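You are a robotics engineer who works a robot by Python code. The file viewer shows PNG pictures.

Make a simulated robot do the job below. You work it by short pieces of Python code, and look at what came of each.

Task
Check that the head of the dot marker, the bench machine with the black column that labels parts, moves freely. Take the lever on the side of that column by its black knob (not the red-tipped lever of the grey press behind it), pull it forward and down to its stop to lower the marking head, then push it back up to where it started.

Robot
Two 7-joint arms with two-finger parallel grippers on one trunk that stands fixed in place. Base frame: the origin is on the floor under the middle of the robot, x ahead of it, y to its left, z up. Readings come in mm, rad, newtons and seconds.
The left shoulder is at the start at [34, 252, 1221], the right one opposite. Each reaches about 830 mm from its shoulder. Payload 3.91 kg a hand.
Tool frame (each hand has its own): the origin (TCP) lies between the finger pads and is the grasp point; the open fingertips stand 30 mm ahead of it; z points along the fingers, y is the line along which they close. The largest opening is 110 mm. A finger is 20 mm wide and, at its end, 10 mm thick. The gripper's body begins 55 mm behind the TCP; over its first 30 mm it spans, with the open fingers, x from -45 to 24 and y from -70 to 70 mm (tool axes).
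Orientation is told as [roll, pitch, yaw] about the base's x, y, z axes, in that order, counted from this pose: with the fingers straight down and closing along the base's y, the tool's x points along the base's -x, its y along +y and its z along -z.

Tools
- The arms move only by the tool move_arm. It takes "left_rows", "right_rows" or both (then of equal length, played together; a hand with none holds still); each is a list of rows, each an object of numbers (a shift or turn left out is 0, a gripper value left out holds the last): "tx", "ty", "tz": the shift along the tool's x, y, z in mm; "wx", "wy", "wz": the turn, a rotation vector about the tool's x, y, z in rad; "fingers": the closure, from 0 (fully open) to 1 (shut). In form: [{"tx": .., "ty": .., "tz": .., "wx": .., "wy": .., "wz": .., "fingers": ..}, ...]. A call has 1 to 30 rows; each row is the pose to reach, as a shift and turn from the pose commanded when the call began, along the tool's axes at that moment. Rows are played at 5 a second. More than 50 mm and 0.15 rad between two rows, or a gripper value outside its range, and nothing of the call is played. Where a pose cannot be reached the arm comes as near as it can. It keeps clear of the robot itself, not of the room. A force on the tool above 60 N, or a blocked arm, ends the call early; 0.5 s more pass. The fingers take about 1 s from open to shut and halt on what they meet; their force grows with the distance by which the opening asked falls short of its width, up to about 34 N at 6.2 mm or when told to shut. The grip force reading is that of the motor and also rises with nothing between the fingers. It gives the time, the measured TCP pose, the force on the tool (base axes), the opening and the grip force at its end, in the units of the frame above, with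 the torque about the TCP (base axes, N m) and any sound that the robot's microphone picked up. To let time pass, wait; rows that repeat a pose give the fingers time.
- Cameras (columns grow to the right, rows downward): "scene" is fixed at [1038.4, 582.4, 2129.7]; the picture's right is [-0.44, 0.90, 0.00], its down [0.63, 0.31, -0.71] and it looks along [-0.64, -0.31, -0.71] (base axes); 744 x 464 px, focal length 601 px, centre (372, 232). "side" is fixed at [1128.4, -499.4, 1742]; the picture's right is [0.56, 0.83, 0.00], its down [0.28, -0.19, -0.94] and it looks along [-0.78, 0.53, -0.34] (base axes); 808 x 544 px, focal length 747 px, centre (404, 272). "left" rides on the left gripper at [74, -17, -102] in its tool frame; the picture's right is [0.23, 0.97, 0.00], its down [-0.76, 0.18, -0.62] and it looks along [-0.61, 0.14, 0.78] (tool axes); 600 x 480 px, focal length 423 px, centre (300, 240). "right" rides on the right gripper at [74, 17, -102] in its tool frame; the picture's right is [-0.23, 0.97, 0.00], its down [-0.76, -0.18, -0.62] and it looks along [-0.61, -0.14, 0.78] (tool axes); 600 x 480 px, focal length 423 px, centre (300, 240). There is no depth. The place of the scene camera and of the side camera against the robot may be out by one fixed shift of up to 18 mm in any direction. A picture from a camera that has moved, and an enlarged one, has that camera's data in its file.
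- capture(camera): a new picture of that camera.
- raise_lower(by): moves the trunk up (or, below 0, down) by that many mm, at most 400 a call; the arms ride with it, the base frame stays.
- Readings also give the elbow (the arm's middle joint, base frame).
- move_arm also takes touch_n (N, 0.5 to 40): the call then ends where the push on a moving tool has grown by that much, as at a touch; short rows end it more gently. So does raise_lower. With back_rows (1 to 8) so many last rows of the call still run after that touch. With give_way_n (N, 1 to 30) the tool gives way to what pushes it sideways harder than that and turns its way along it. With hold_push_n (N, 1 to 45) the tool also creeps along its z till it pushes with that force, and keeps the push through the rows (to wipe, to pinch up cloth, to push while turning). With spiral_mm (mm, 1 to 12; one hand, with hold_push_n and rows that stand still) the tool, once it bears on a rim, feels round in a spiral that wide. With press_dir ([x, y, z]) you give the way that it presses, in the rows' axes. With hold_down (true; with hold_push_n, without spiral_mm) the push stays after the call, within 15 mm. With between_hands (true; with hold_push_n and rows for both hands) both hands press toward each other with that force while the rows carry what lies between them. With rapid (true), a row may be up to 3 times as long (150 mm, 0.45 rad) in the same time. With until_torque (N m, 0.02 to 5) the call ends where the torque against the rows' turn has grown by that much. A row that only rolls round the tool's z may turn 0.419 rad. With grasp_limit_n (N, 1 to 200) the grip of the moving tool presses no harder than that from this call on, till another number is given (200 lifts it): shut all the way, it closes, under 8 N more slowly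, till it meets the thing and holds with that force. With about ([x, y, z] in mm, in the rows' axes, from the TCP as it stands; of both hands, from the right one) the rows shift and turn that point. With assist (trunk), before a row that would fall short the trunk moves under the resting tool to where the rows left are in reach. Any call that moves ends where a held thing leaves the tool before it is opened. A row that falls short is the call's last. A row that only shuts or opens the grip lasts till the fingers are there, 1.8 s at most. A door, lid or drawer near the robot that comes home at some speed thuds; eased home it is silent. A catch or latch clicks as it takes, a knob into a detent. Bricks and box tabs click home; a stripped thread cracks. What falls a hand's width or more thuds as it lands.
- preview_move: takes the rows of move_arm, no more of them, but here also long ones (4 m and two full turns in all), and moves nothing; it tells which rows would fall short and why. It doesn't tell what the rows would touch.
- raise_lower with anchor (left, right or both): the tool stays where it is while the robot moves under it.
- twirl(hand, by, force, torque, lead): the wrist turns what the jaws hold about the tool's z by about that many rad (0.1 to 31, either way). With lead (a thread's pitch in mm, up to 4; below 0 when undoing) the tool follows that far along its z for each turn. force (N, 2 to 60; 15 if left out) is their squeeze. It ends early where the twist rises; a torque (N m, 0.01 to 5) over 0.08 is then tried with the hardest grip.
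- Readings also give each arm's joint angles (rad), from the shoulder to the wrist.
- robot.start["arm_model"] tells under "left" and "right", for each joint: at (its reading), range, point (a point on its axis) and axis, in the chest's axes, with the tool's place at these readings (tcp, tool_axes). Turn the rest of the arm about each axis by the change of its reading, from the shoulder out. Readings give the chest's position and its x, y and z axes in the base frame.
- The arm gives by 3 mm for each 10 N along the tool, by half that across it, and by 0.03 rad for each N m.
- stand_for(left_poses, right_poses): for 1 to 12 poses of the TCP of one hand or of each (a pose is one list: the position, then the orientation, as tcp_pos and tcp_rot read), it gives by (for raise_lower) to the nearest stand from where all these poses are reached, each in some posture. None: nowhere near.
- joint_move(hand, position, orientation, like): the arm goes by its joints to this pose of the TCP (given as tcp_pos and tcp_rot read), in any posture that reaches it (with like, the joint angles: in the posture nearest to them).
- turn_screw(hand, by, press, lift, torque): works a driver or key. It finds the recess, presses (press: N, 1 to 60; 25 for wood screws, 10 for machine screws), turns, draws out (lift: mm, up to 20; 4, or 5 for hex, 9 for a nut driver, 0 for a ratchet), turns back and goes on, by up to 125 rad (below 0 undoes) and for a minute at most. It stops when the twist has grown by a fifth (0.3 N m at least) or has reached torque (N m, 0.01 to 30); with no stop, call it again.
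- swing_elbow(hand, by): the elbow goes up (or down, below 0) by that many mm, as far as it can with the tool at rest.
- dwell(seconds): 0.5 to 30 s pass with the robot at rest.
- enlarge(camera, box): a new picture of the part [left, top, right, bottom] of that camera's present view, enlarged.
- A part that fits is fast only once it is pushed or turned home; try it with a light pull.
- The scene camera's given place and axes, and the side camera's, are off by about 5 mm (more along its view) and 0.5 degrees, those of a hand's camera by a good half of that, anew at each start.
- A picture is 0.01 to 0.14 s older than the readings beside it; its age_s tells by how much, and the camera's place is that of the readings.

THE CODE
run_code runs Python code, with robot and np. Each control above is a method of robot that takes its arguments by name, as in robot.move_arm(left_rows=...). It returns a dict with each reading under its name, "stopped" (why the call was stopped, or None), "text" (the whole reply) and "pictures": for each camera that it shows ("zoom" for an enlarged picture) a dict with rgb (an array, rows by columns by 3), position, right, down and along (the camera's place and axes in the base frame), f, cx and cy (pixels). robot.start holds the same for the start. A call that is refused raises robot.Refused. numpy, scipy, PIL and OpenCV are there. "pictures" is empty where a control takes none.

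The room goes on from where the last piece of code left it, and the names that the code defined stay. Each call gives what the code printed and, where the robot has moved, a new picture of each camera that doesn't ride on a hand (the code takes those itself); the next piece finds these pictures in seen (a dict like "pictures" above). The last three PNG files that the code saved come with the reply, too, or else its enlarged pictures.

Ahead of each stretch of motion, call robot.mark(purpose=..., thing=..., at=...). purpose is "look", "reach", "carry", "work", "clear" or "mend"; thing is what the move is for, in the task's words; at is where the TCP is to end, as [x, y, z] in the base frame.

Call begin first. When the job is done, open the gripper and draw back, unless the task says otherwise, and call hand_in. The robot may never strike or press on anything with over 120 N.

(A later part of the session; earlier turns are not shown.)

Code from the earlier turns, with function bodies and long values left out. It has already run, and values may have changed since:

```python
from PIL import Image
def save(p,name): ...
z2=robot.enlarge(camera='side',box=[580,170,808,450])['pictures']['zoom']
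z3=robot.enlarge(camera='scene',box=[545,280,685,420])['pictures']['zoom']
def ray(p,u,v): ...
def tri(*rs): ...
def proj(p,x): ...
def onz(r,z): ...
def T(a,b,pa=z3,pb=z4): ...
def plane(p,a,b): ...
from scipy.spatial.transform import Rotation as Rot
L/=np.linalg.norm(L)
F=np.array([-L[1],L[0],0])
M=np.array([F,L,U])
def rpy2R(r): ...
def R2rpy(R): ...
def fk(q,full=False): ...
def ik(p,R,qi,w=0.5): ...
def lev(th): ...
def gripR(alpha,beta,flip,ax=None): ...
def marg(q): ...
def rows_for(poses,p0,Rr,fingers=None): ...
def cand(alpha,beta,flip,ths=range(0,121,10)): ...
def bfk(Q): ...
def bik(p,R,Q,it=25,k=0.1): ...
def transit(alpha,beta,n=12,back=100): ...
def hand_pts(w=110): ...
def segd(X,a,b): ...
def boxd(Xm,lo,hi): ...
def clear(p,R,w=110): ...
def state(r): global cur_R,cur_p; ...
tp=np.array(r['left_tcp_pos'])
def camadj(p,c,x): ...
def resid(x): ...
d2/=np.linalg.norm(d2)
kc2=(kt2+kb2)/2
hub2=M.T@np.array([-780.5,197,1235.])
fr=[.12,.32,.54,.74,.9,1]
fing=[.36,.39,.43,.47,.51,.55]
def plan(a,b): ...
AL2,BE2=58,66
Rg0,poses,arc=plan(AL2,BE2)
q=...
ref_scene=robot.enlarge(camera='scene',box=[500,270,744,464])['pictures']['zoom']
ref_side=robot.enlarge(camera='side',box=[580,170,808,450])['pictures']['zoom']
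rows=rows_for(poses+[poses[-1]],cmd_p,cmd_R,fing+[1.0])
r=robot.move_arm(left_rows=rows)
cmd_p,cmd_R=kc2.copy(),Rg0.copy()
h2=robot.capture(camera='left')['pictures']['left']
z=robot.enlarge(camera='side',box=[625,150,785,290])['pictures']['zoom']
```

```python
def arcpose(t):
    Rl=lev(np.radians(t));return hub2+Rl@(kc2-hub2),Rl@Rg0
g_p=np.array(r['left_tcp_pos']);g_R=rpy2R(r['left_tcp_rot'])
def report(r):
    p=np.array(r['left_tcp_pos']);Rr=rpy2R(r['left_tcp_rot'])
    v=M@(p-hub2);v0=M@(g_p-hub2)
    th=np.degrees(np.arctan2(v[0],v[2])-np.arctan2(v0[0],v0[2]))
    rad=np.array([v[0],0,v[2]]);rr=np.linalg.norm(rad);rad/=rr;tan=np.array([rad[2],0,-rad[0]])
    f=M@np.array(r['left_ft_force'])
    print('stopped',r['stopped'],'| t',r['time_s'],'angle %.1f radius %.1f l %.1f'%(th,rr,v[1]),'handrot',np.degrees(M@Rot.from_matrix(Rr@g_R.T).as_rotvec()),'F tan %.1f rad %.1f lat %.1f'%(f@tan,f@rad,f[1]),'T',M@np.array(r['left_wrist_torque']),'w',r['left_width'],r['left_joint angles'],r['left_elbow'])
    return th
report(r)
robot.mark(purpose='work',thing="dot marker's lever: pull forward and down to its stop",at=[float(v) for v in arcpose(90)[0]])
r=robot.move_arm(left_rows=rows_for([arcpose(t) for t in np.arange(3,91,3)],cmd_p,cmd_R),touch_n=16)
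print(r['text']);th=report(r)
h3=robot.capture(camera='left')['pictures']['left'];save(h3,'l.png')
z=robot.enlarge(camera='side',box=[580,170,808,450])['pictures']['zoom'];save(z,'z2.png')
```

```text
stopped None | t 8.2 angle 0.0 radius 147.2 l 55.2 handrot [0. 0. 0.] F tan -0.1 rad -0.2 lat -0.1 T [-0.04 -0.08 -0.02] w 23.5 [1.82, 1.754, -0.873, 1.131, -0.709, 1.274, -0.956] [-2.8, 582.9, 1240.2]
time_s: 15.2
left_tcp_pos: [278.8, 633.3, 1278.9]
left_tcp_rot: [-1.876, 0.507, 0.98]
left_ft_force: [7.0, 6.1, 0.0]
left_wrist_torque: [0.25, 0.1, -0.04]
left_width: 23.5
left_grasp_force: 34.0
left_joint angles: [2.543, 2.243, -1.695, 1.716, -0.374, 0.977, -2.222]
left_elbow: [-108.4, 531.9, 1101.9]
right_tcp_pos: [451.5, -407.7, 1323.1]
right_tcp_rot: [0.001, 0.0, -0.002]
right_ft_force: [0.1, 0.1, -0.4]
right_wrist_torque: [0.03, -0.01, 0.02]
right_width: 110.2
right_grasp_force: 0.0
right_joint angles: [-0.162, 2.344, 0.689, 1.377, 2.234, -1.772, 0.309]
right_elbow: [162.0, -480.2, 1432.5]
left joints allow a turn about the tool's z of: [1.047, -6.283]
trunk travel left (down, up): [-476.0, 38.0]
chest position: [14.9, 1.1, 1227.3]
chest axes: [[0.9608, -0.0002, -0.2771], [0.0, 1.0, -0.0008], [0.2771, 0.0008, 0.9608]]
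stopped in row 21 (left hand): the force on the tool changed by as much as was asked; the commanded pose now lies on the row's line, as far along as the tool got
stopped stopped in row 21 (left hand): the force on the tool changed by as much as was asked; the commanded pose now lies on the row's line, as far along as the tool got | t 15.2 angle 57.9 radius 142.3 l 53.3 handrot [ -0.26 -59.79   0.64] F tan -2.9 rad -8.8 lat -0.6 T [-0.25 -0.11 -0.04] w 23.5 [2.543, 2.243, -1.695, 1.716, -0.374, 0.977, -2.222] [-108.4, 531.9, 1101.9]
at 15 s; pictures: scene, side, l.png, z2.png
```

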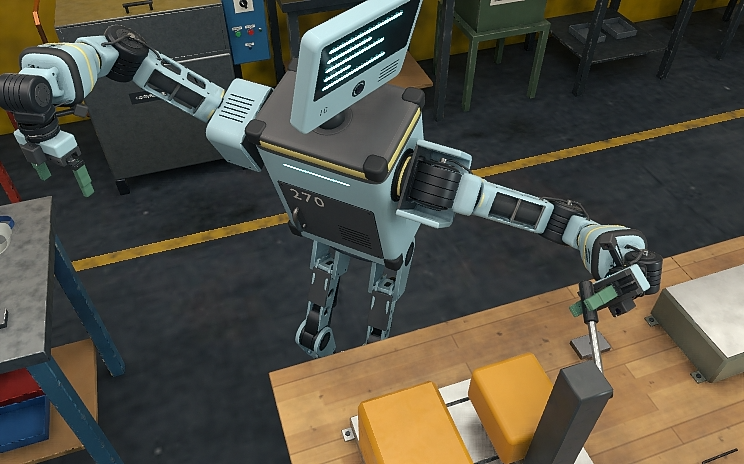

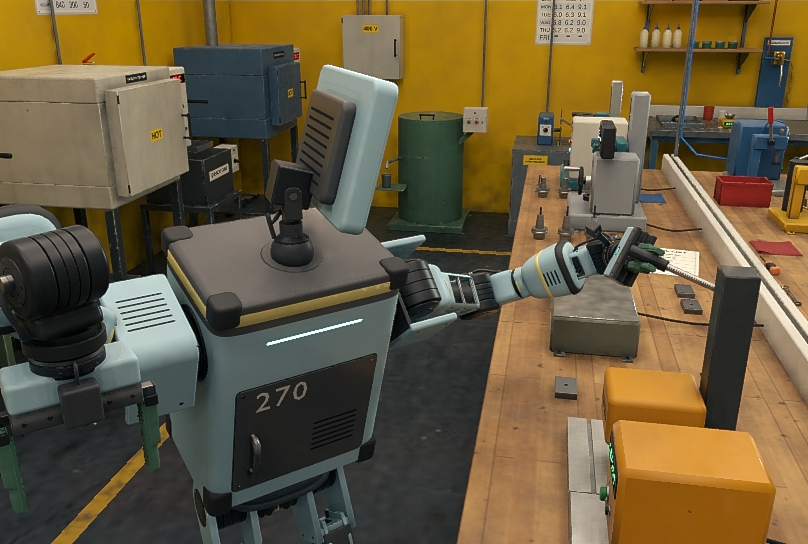

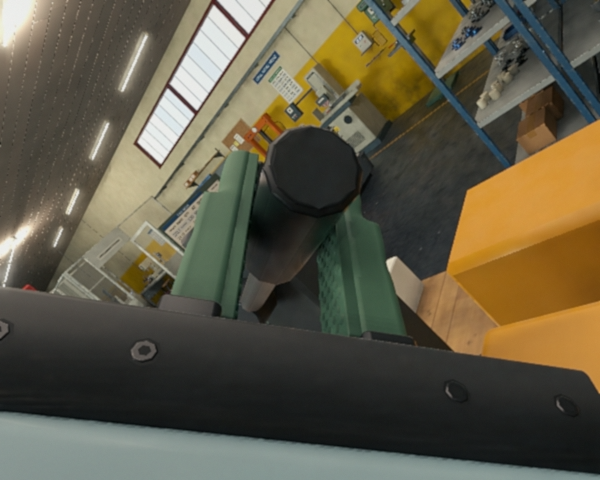

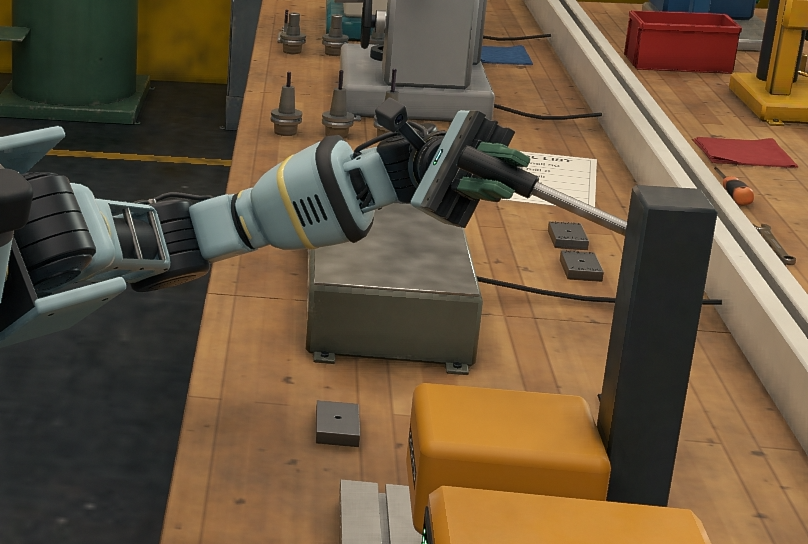

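```python
p60=np.array(r['left_tcp_pos']);R60=rpy2R(r['left_tcp_rot'])
hub_old=hub2.copy()
cmd_p,cmd_R=arcpose(59.8)
print('cmd-meas',M@(cmd_p-p60))
hub2=M.T@np.array([-782.0,197,1241.])
for t in (0,59,60): print(t,M@arcpose(t)[0])
print(M@p60,M@cmd_p,M@g_p)
ts=[59.8+x for x in (0.6,1.4,2.4,3.4,4.4,5.6,7,9,11.5,14,17,20,23,26,29,32)]
def blend(t,i):
    p,Rr=arcpose(t);off=cmd_p-arcpose(59.8)[0]
    return p+off*max(0,1-(i+1)/3),Rr
r=robot.move_arm(left_rows=rows_for([blend(t,i) for i,t in enumerate(ts)],cmd_p,cmd_R),touch_n=16)
th=report(r)
h4=robot.capture(camera='left')['pictures']['left'];save(h4,'l.png')
z=robot.enlarge(camera='side',box=[580,170,808,450])['pictures']['zoom'];save(z,'z2.png')
```

```text
cmd-meas [ 6.31  1.43 -0.93]
0 [-746.35  251.73 1379.1 ]
59 [-645.27  251.73 1281.57]
60 [-644.58  251.73 1279.18]
[-645.09  250.3  1278.9 ] [-638.78  251.73 1277.97] [-744.44  252.16 1377.7 ]
stopped stopped in row 6 (left hand): the force on the tool changed by as much as was asked; the commanded pose now lies on the row's line, as far along as the tool got | t 16.9 angle 59.1 radius 141.9 l 53.3 handrot [ -0.17 -61.11  -0.99] F tan -1.7 rad -1.1 lat 0.6 T [-0.23  0.3  -0.21] w 23.4 [2.555, 2.227, -1.703, 1.686, -0.367, 1.019, -2.25] [-103.3, 534.6, 1100.5]
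at 17 s; pictures: scene, side, l.png, z2.png
```

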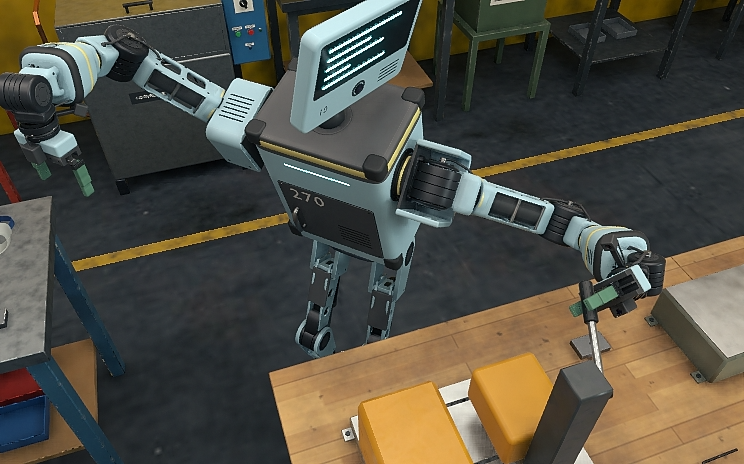

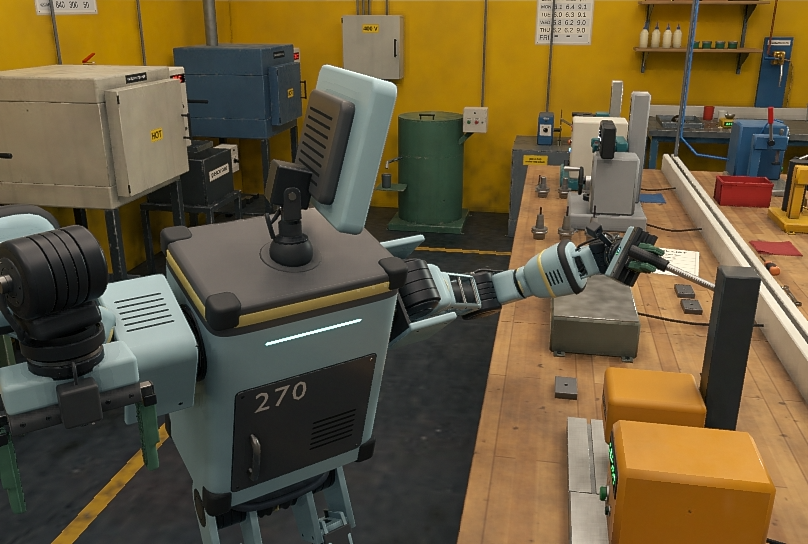

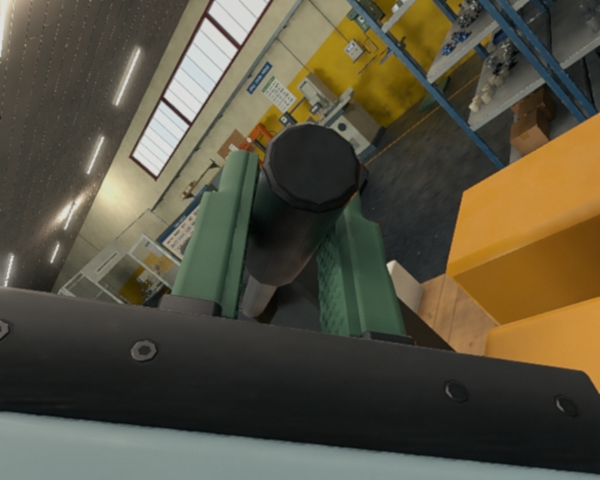

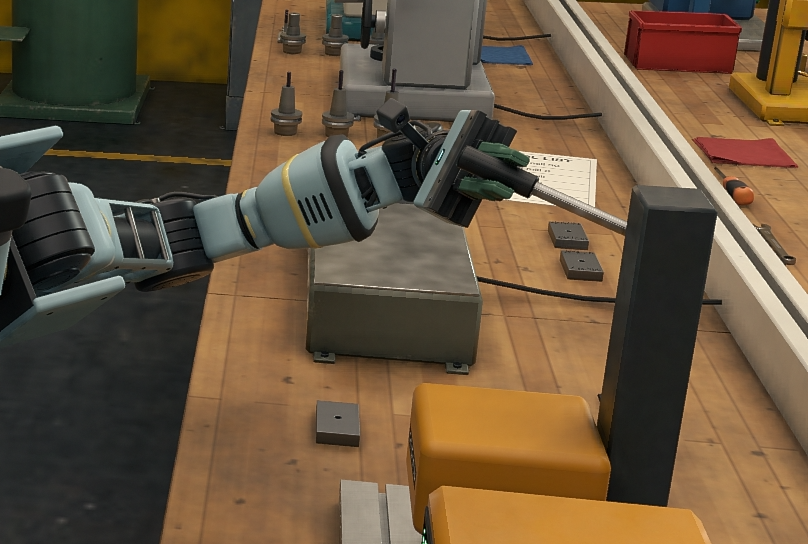

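```python
low_side=z
pm=np.array(r['left_tcp_pos']);Rm=rpy2R(r['left_tcp_rot'])
th0=th
def back(t):
    Rl=lev(np.radians(t));return hub2+Rl@(g_p-hub2),Rl@g_R
offp=pm-back(th0)[0];offr=Rot.from_matrix(Rm@back(th0)[1].T).as_rotvec()
print(M@offp,np.degrees(M@offr))
n=18;u=np.linspace(0,1,n+1)[1:];u=0.25*u+0.75*(3*u**2-2*u**3)
poses=[]
for s_ in u:
    p,Rr=back(th0+(-0.4-th0)*s_)
    poses.append((p+offp*(1-s_),Rot.from_rotvec(offr*max(0,1-3*s_)).as_matrix()@Rr))
rows=rows_for(poses,pm,Rm)
pv=robot.preview_move(left_rows=rows)['text'];print(pv)
if 'every row' in pv:
    robot.mark(purpose='work',thing="dot marker's lever: push back up to where it started",at=[float(v) for v in g_p])
    r=robot.move_arm(left_rows=rows)
    th=report(r);print(r['left_tcp_pos'],g_p,[l for l in r['text'].split('\n') if 'sound' in l or 'heard' in l])
    h5=robot.capture(camera='left')['pictures']['left'];save(h5,'l.png')
    a=robot.enlarge(camera='side',box=[580,170,808,450])['pictures']['zoom']
    b=robot.enlarge(camera='scene',box=[500,270,744,464])['pictures']['zoom']
    Image.fromarray(((a['rgb'].astype(float)+ref_side['rgb'])/2).astype(np.uint8)).save('z2.png')
    Image.fromarray(((b['rgb'].astype(float)+ref_scene['rgb'])/2).astype(np.uint8)).save('z1.png')
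```

```text
[ 0.15 -1.85  0.04] [-0.6  -1.97 -0.74]
every row is in reach
stopped None | t 20.8 angle 0.7 radius 142.1 l 55.2 handrot [-0.06 -0.88  0.22] F tan 4.1 rad 0.6 lat -6.2 T [-0.27 -0.41 -0.01] w 23.5 [1.782, 1.782, -0.881, 1.159, -0.663, 1.243, -0.988] [-12.4, 578.9, 1244.3]
[346.4, 703.7, 1377.5] [ 347.7  704.9 1377.7] []
at 21 s; pictures: scene, side, l.png, z2.png, z1.png
```

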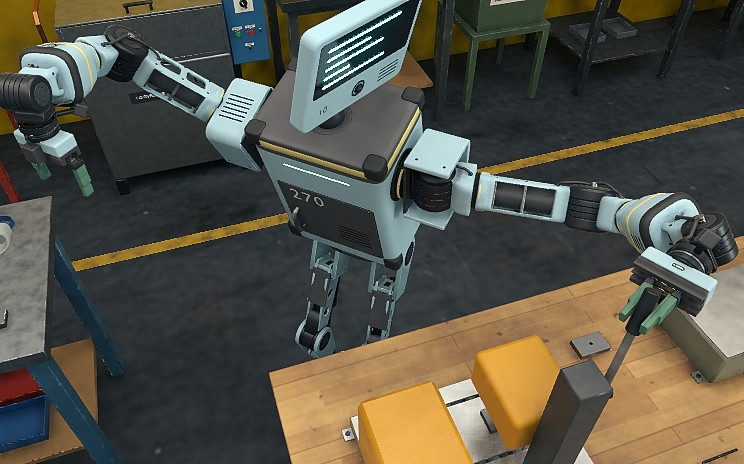

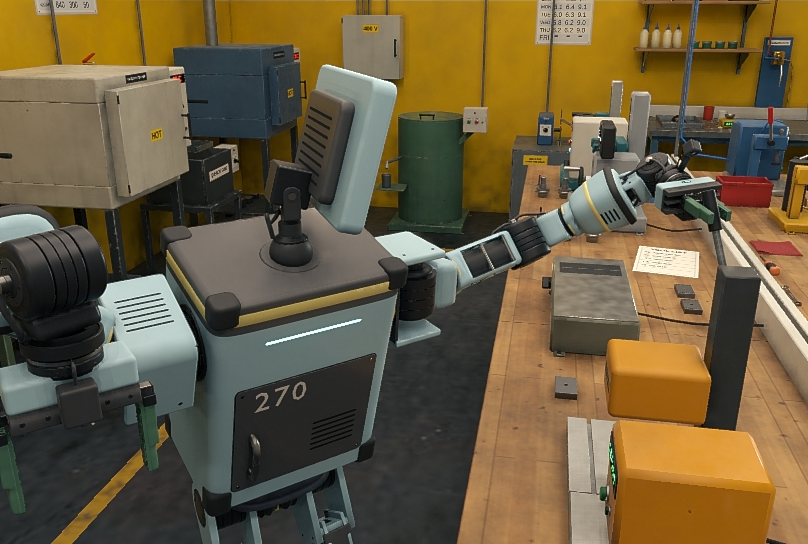

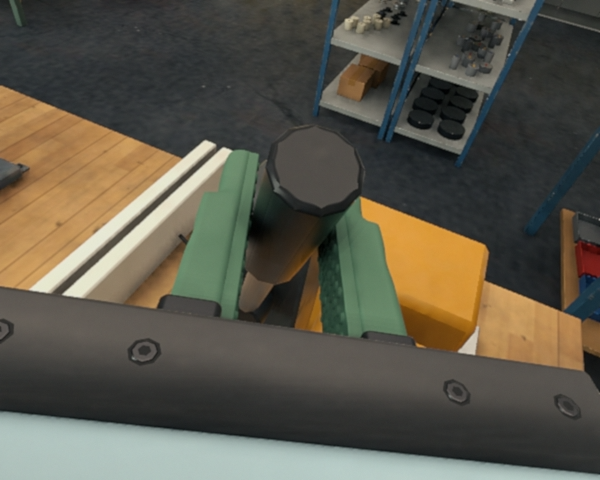

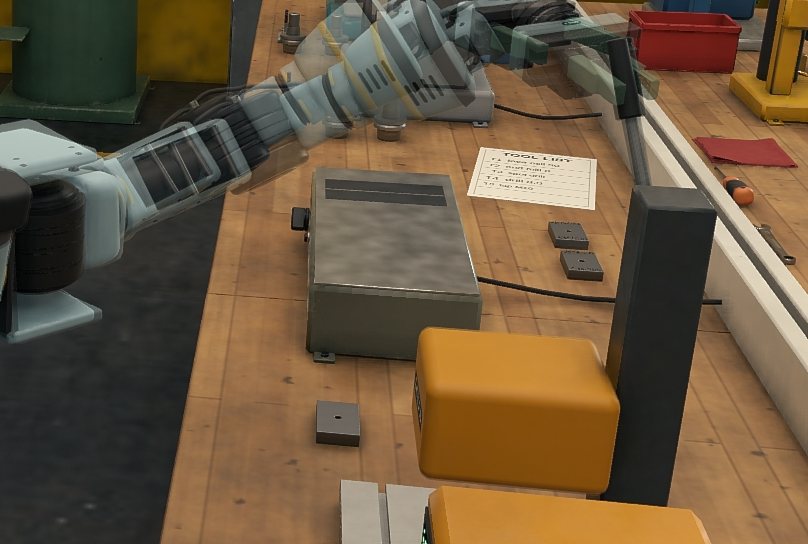

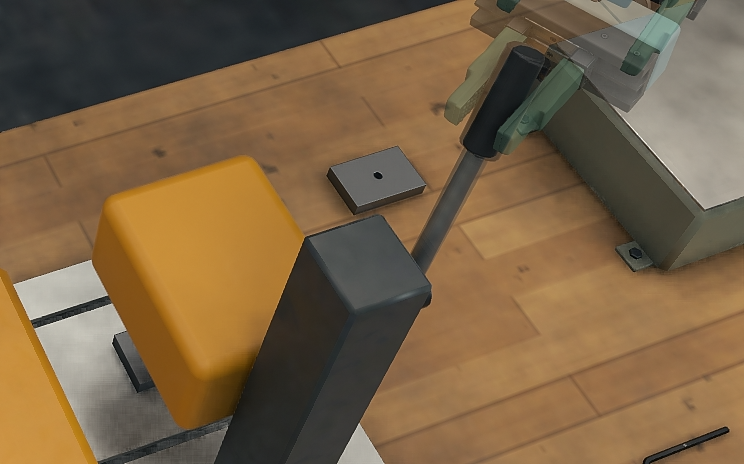

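```python
def rodcol(img,rowsy,lo,hi):
    out=[]
    for y in rowsy:
        a=img[y-2:y+3].astype(float).mean(0);m=(a[:,0]-a[:,2])<25
        idx=np.where(m[lo:hi])[0]+lo;out.append(idx.mean() if len(idx) else np.nan)
    return np.array(out)
def cmp():
    c=robot.enlarge(camera='scene',box=[545,280,685,420])['pictures']['zoom']
    print('rod px shift',rodcol(c['rgb'],[215,235,255],365,455)-rodcol(z3['rgb'],[215,235,255],365,455))
    return c
cmp()
pm=np.array(r['left_tcp_pos']);Rm=rpy2R(r['left_tcp_rot'])
poses=[]
for s_ in (.5,1):
    Rl=lev(np.radians(-1.4*s_));poses.append((hub2+Rl@(pm-hub2)-1.8*s_*L,Rl@Rm))
r=robot.move_arm(left_rows=rows_for(poses,pm,Rm))
th=report(r)
c=cmp()
Image.fromarray(((c['rgb'].astype(float)+z3['rgb'])/2).astype(np.uint8)).save('z1.png')
```

```text
rod px shift [-6.  -5.  -4.5]
stopped None | t 21.4 angle -0.4 radius 143.3 l 54.5 handrot [ 0.03  0.69 -0.  ] F tan 5.6 rad -0.7 lat -2.8 T [-0.14 -0.38  0.04] w 23.5 [1.768, 1.758, -0.846, 1.127, -0.695, 1.271, -0.956] [-4.7, 580.5, 1245.0]
rod px shift [-1.  -0.5 -1. ]
at 21 s; pictures: scene, side, z1.png
```

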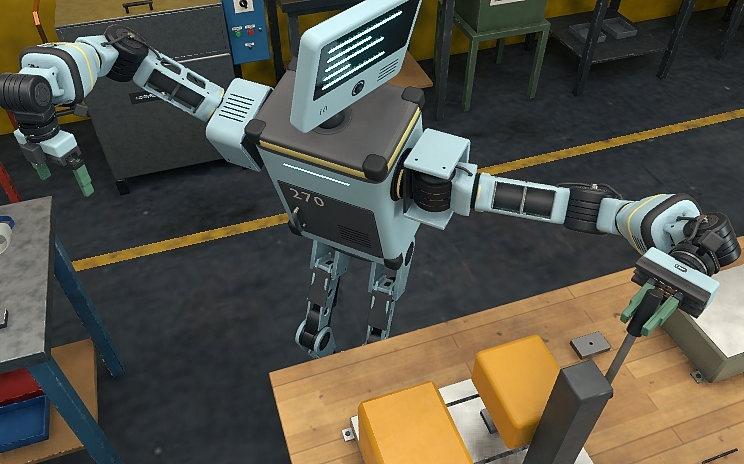

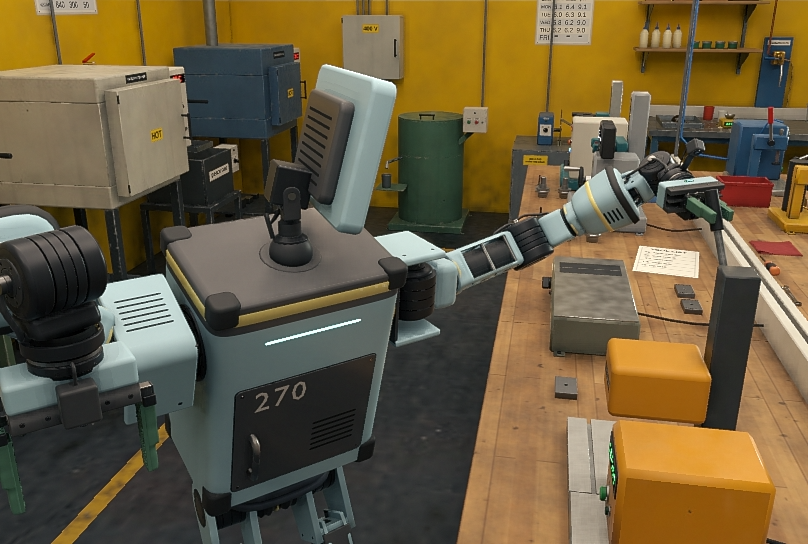

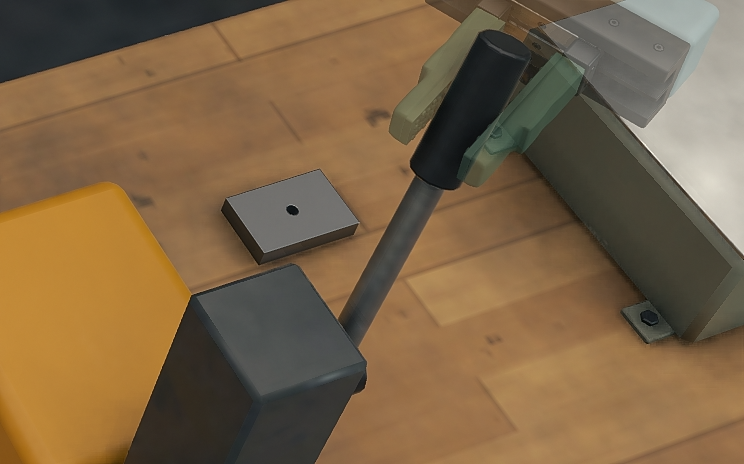

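```python
pm=np.array(r['left_tcp_pos']);Rm=rpy2R(r['left_tcp_rot'])
zt=Rm[:,2]
poses=[(pm,Rm)]+[(pm-zt*a+F*b,Rm) for a,b in [(10,0),(32,0),(60,4),(86,16),(106,36),(118,56),(122,66)]]
fing=[0.45,0.35,0.25,0.15,0.05,0,0,0]
print([np.round(clear(p,Rr,110*(1-f))) for (p,Rr),f in zip(poses,fing)])
rows=rows_for(poses,pm,Rm,fing)
pv=robot.preview_move(left_rows=rows)['text'];print(pv)
if 'every row' in pv:
    robot.mark(purpose='clear',thing="black knob of the dot marker's lever",at=[float(v) for v in poses[-1][0]])
    r=robot.move_arm(left_rows=rows);print(r['text'])
    c=cmp()
    a=robot.enlarge(camera='side',box=[580,170,808,450])['pictures']['zoom']
    Image.fromarray(((c['rgb'].astype(float)+z3['rgb'])/2).astype(np.uint8)).save('z1.png')
    Image.fromarray(((a['rgb'].astype(float)+z2['rgb'])/2).astype(np.uint8)).save('z2.png')
```

```text
[array([ 11.,  69., 210.]), array([ 16.,  77., 214.]), array([ 22.,  95., 224.]), array([ 30., 121., 235.]), array([ 45., 153., 243.]), array([ 61., 178., 250.]), array([ 78., 193., 255.]), array([ 85., 200., 257.])]
every row is in reach
time_s: 24.3
left_tcp_pos: [189.2, 705.2, 1397.9]
left_tcp_rot: [-0.338, 1.414, 2.418]
left_ft_force: [0.3, -0.3, -0.1]
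left_wrist_torque: [0.04, 0.02, 0.01]
left_width: 109.9
left_grasp_force: 0.0
left_joint angles: [1.89, 2.042, -0.852, 1.21, -0.602, 1.496, -0.906]
left_elbow: [-98.1, 557.6, 1238.5]
right_tcp_pos: [450.9, -408.0, 1323.6]
right_tcp_rot: [0.001, 0.0, -0.002]
right_ft_force: [0.1, 0.7, 0.1]
right_wrist_torque: [0.02, -0.02, -0.03]
right_width: 110.2
right_grasp_force: 0.0
right_joint angles: [-0.176, 2.344, 0.686, 1.381, 2.234, -1.763, 0.309]
right_elbow: [159.9, -478.2, 1438.8]
left joints allow a turn about the tool's z of: [2.269, -4.887]
trunk travel left (down, up): [-476.0, 38.0]
chest position: [13.4, -0.1, 1230.1]
chest axes: [[0.9632, 0.0, -0.2688], [-0.0001, 1.0, 0.0], [0.2688, 0.0001, 0.9632]]
rod px shift [-0.5 -0.5 -0.5]
at 24 s; pictures: scene, side, z1.png, z2.png
```

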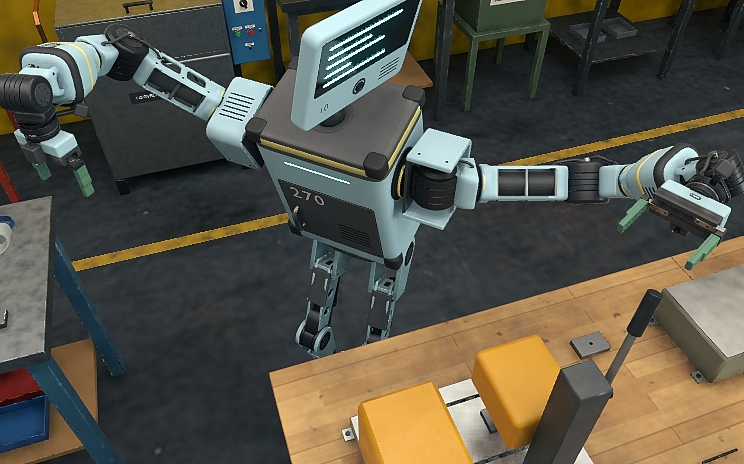

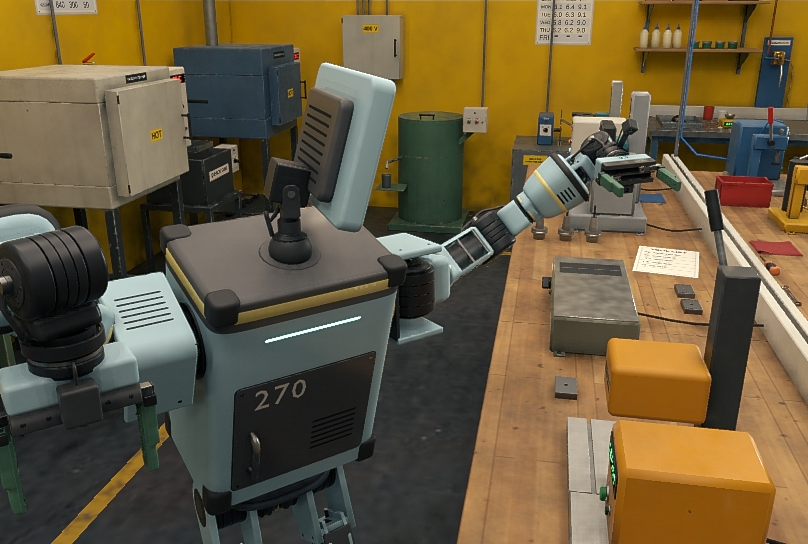

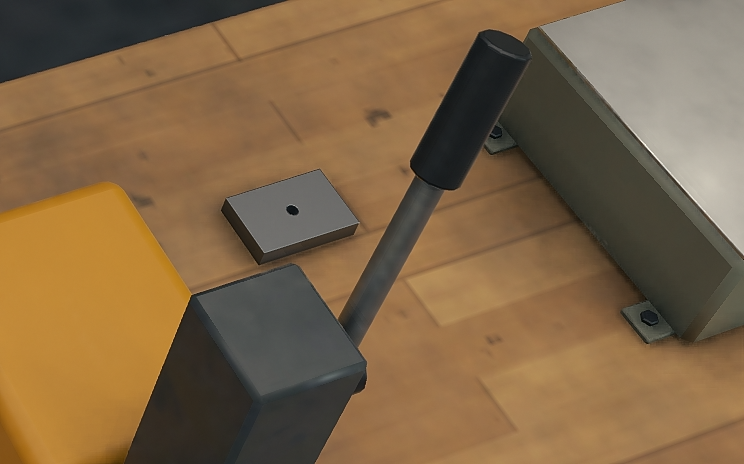

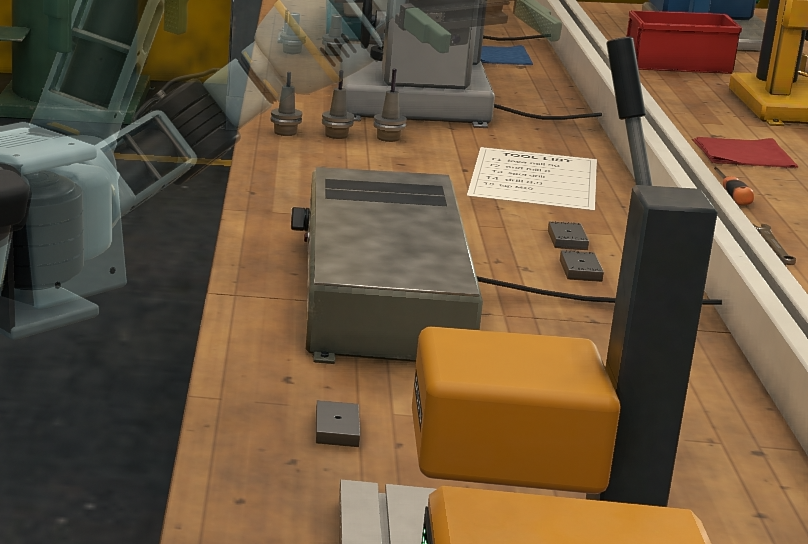

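Request:
hand_in()

```text
Handed in.
```

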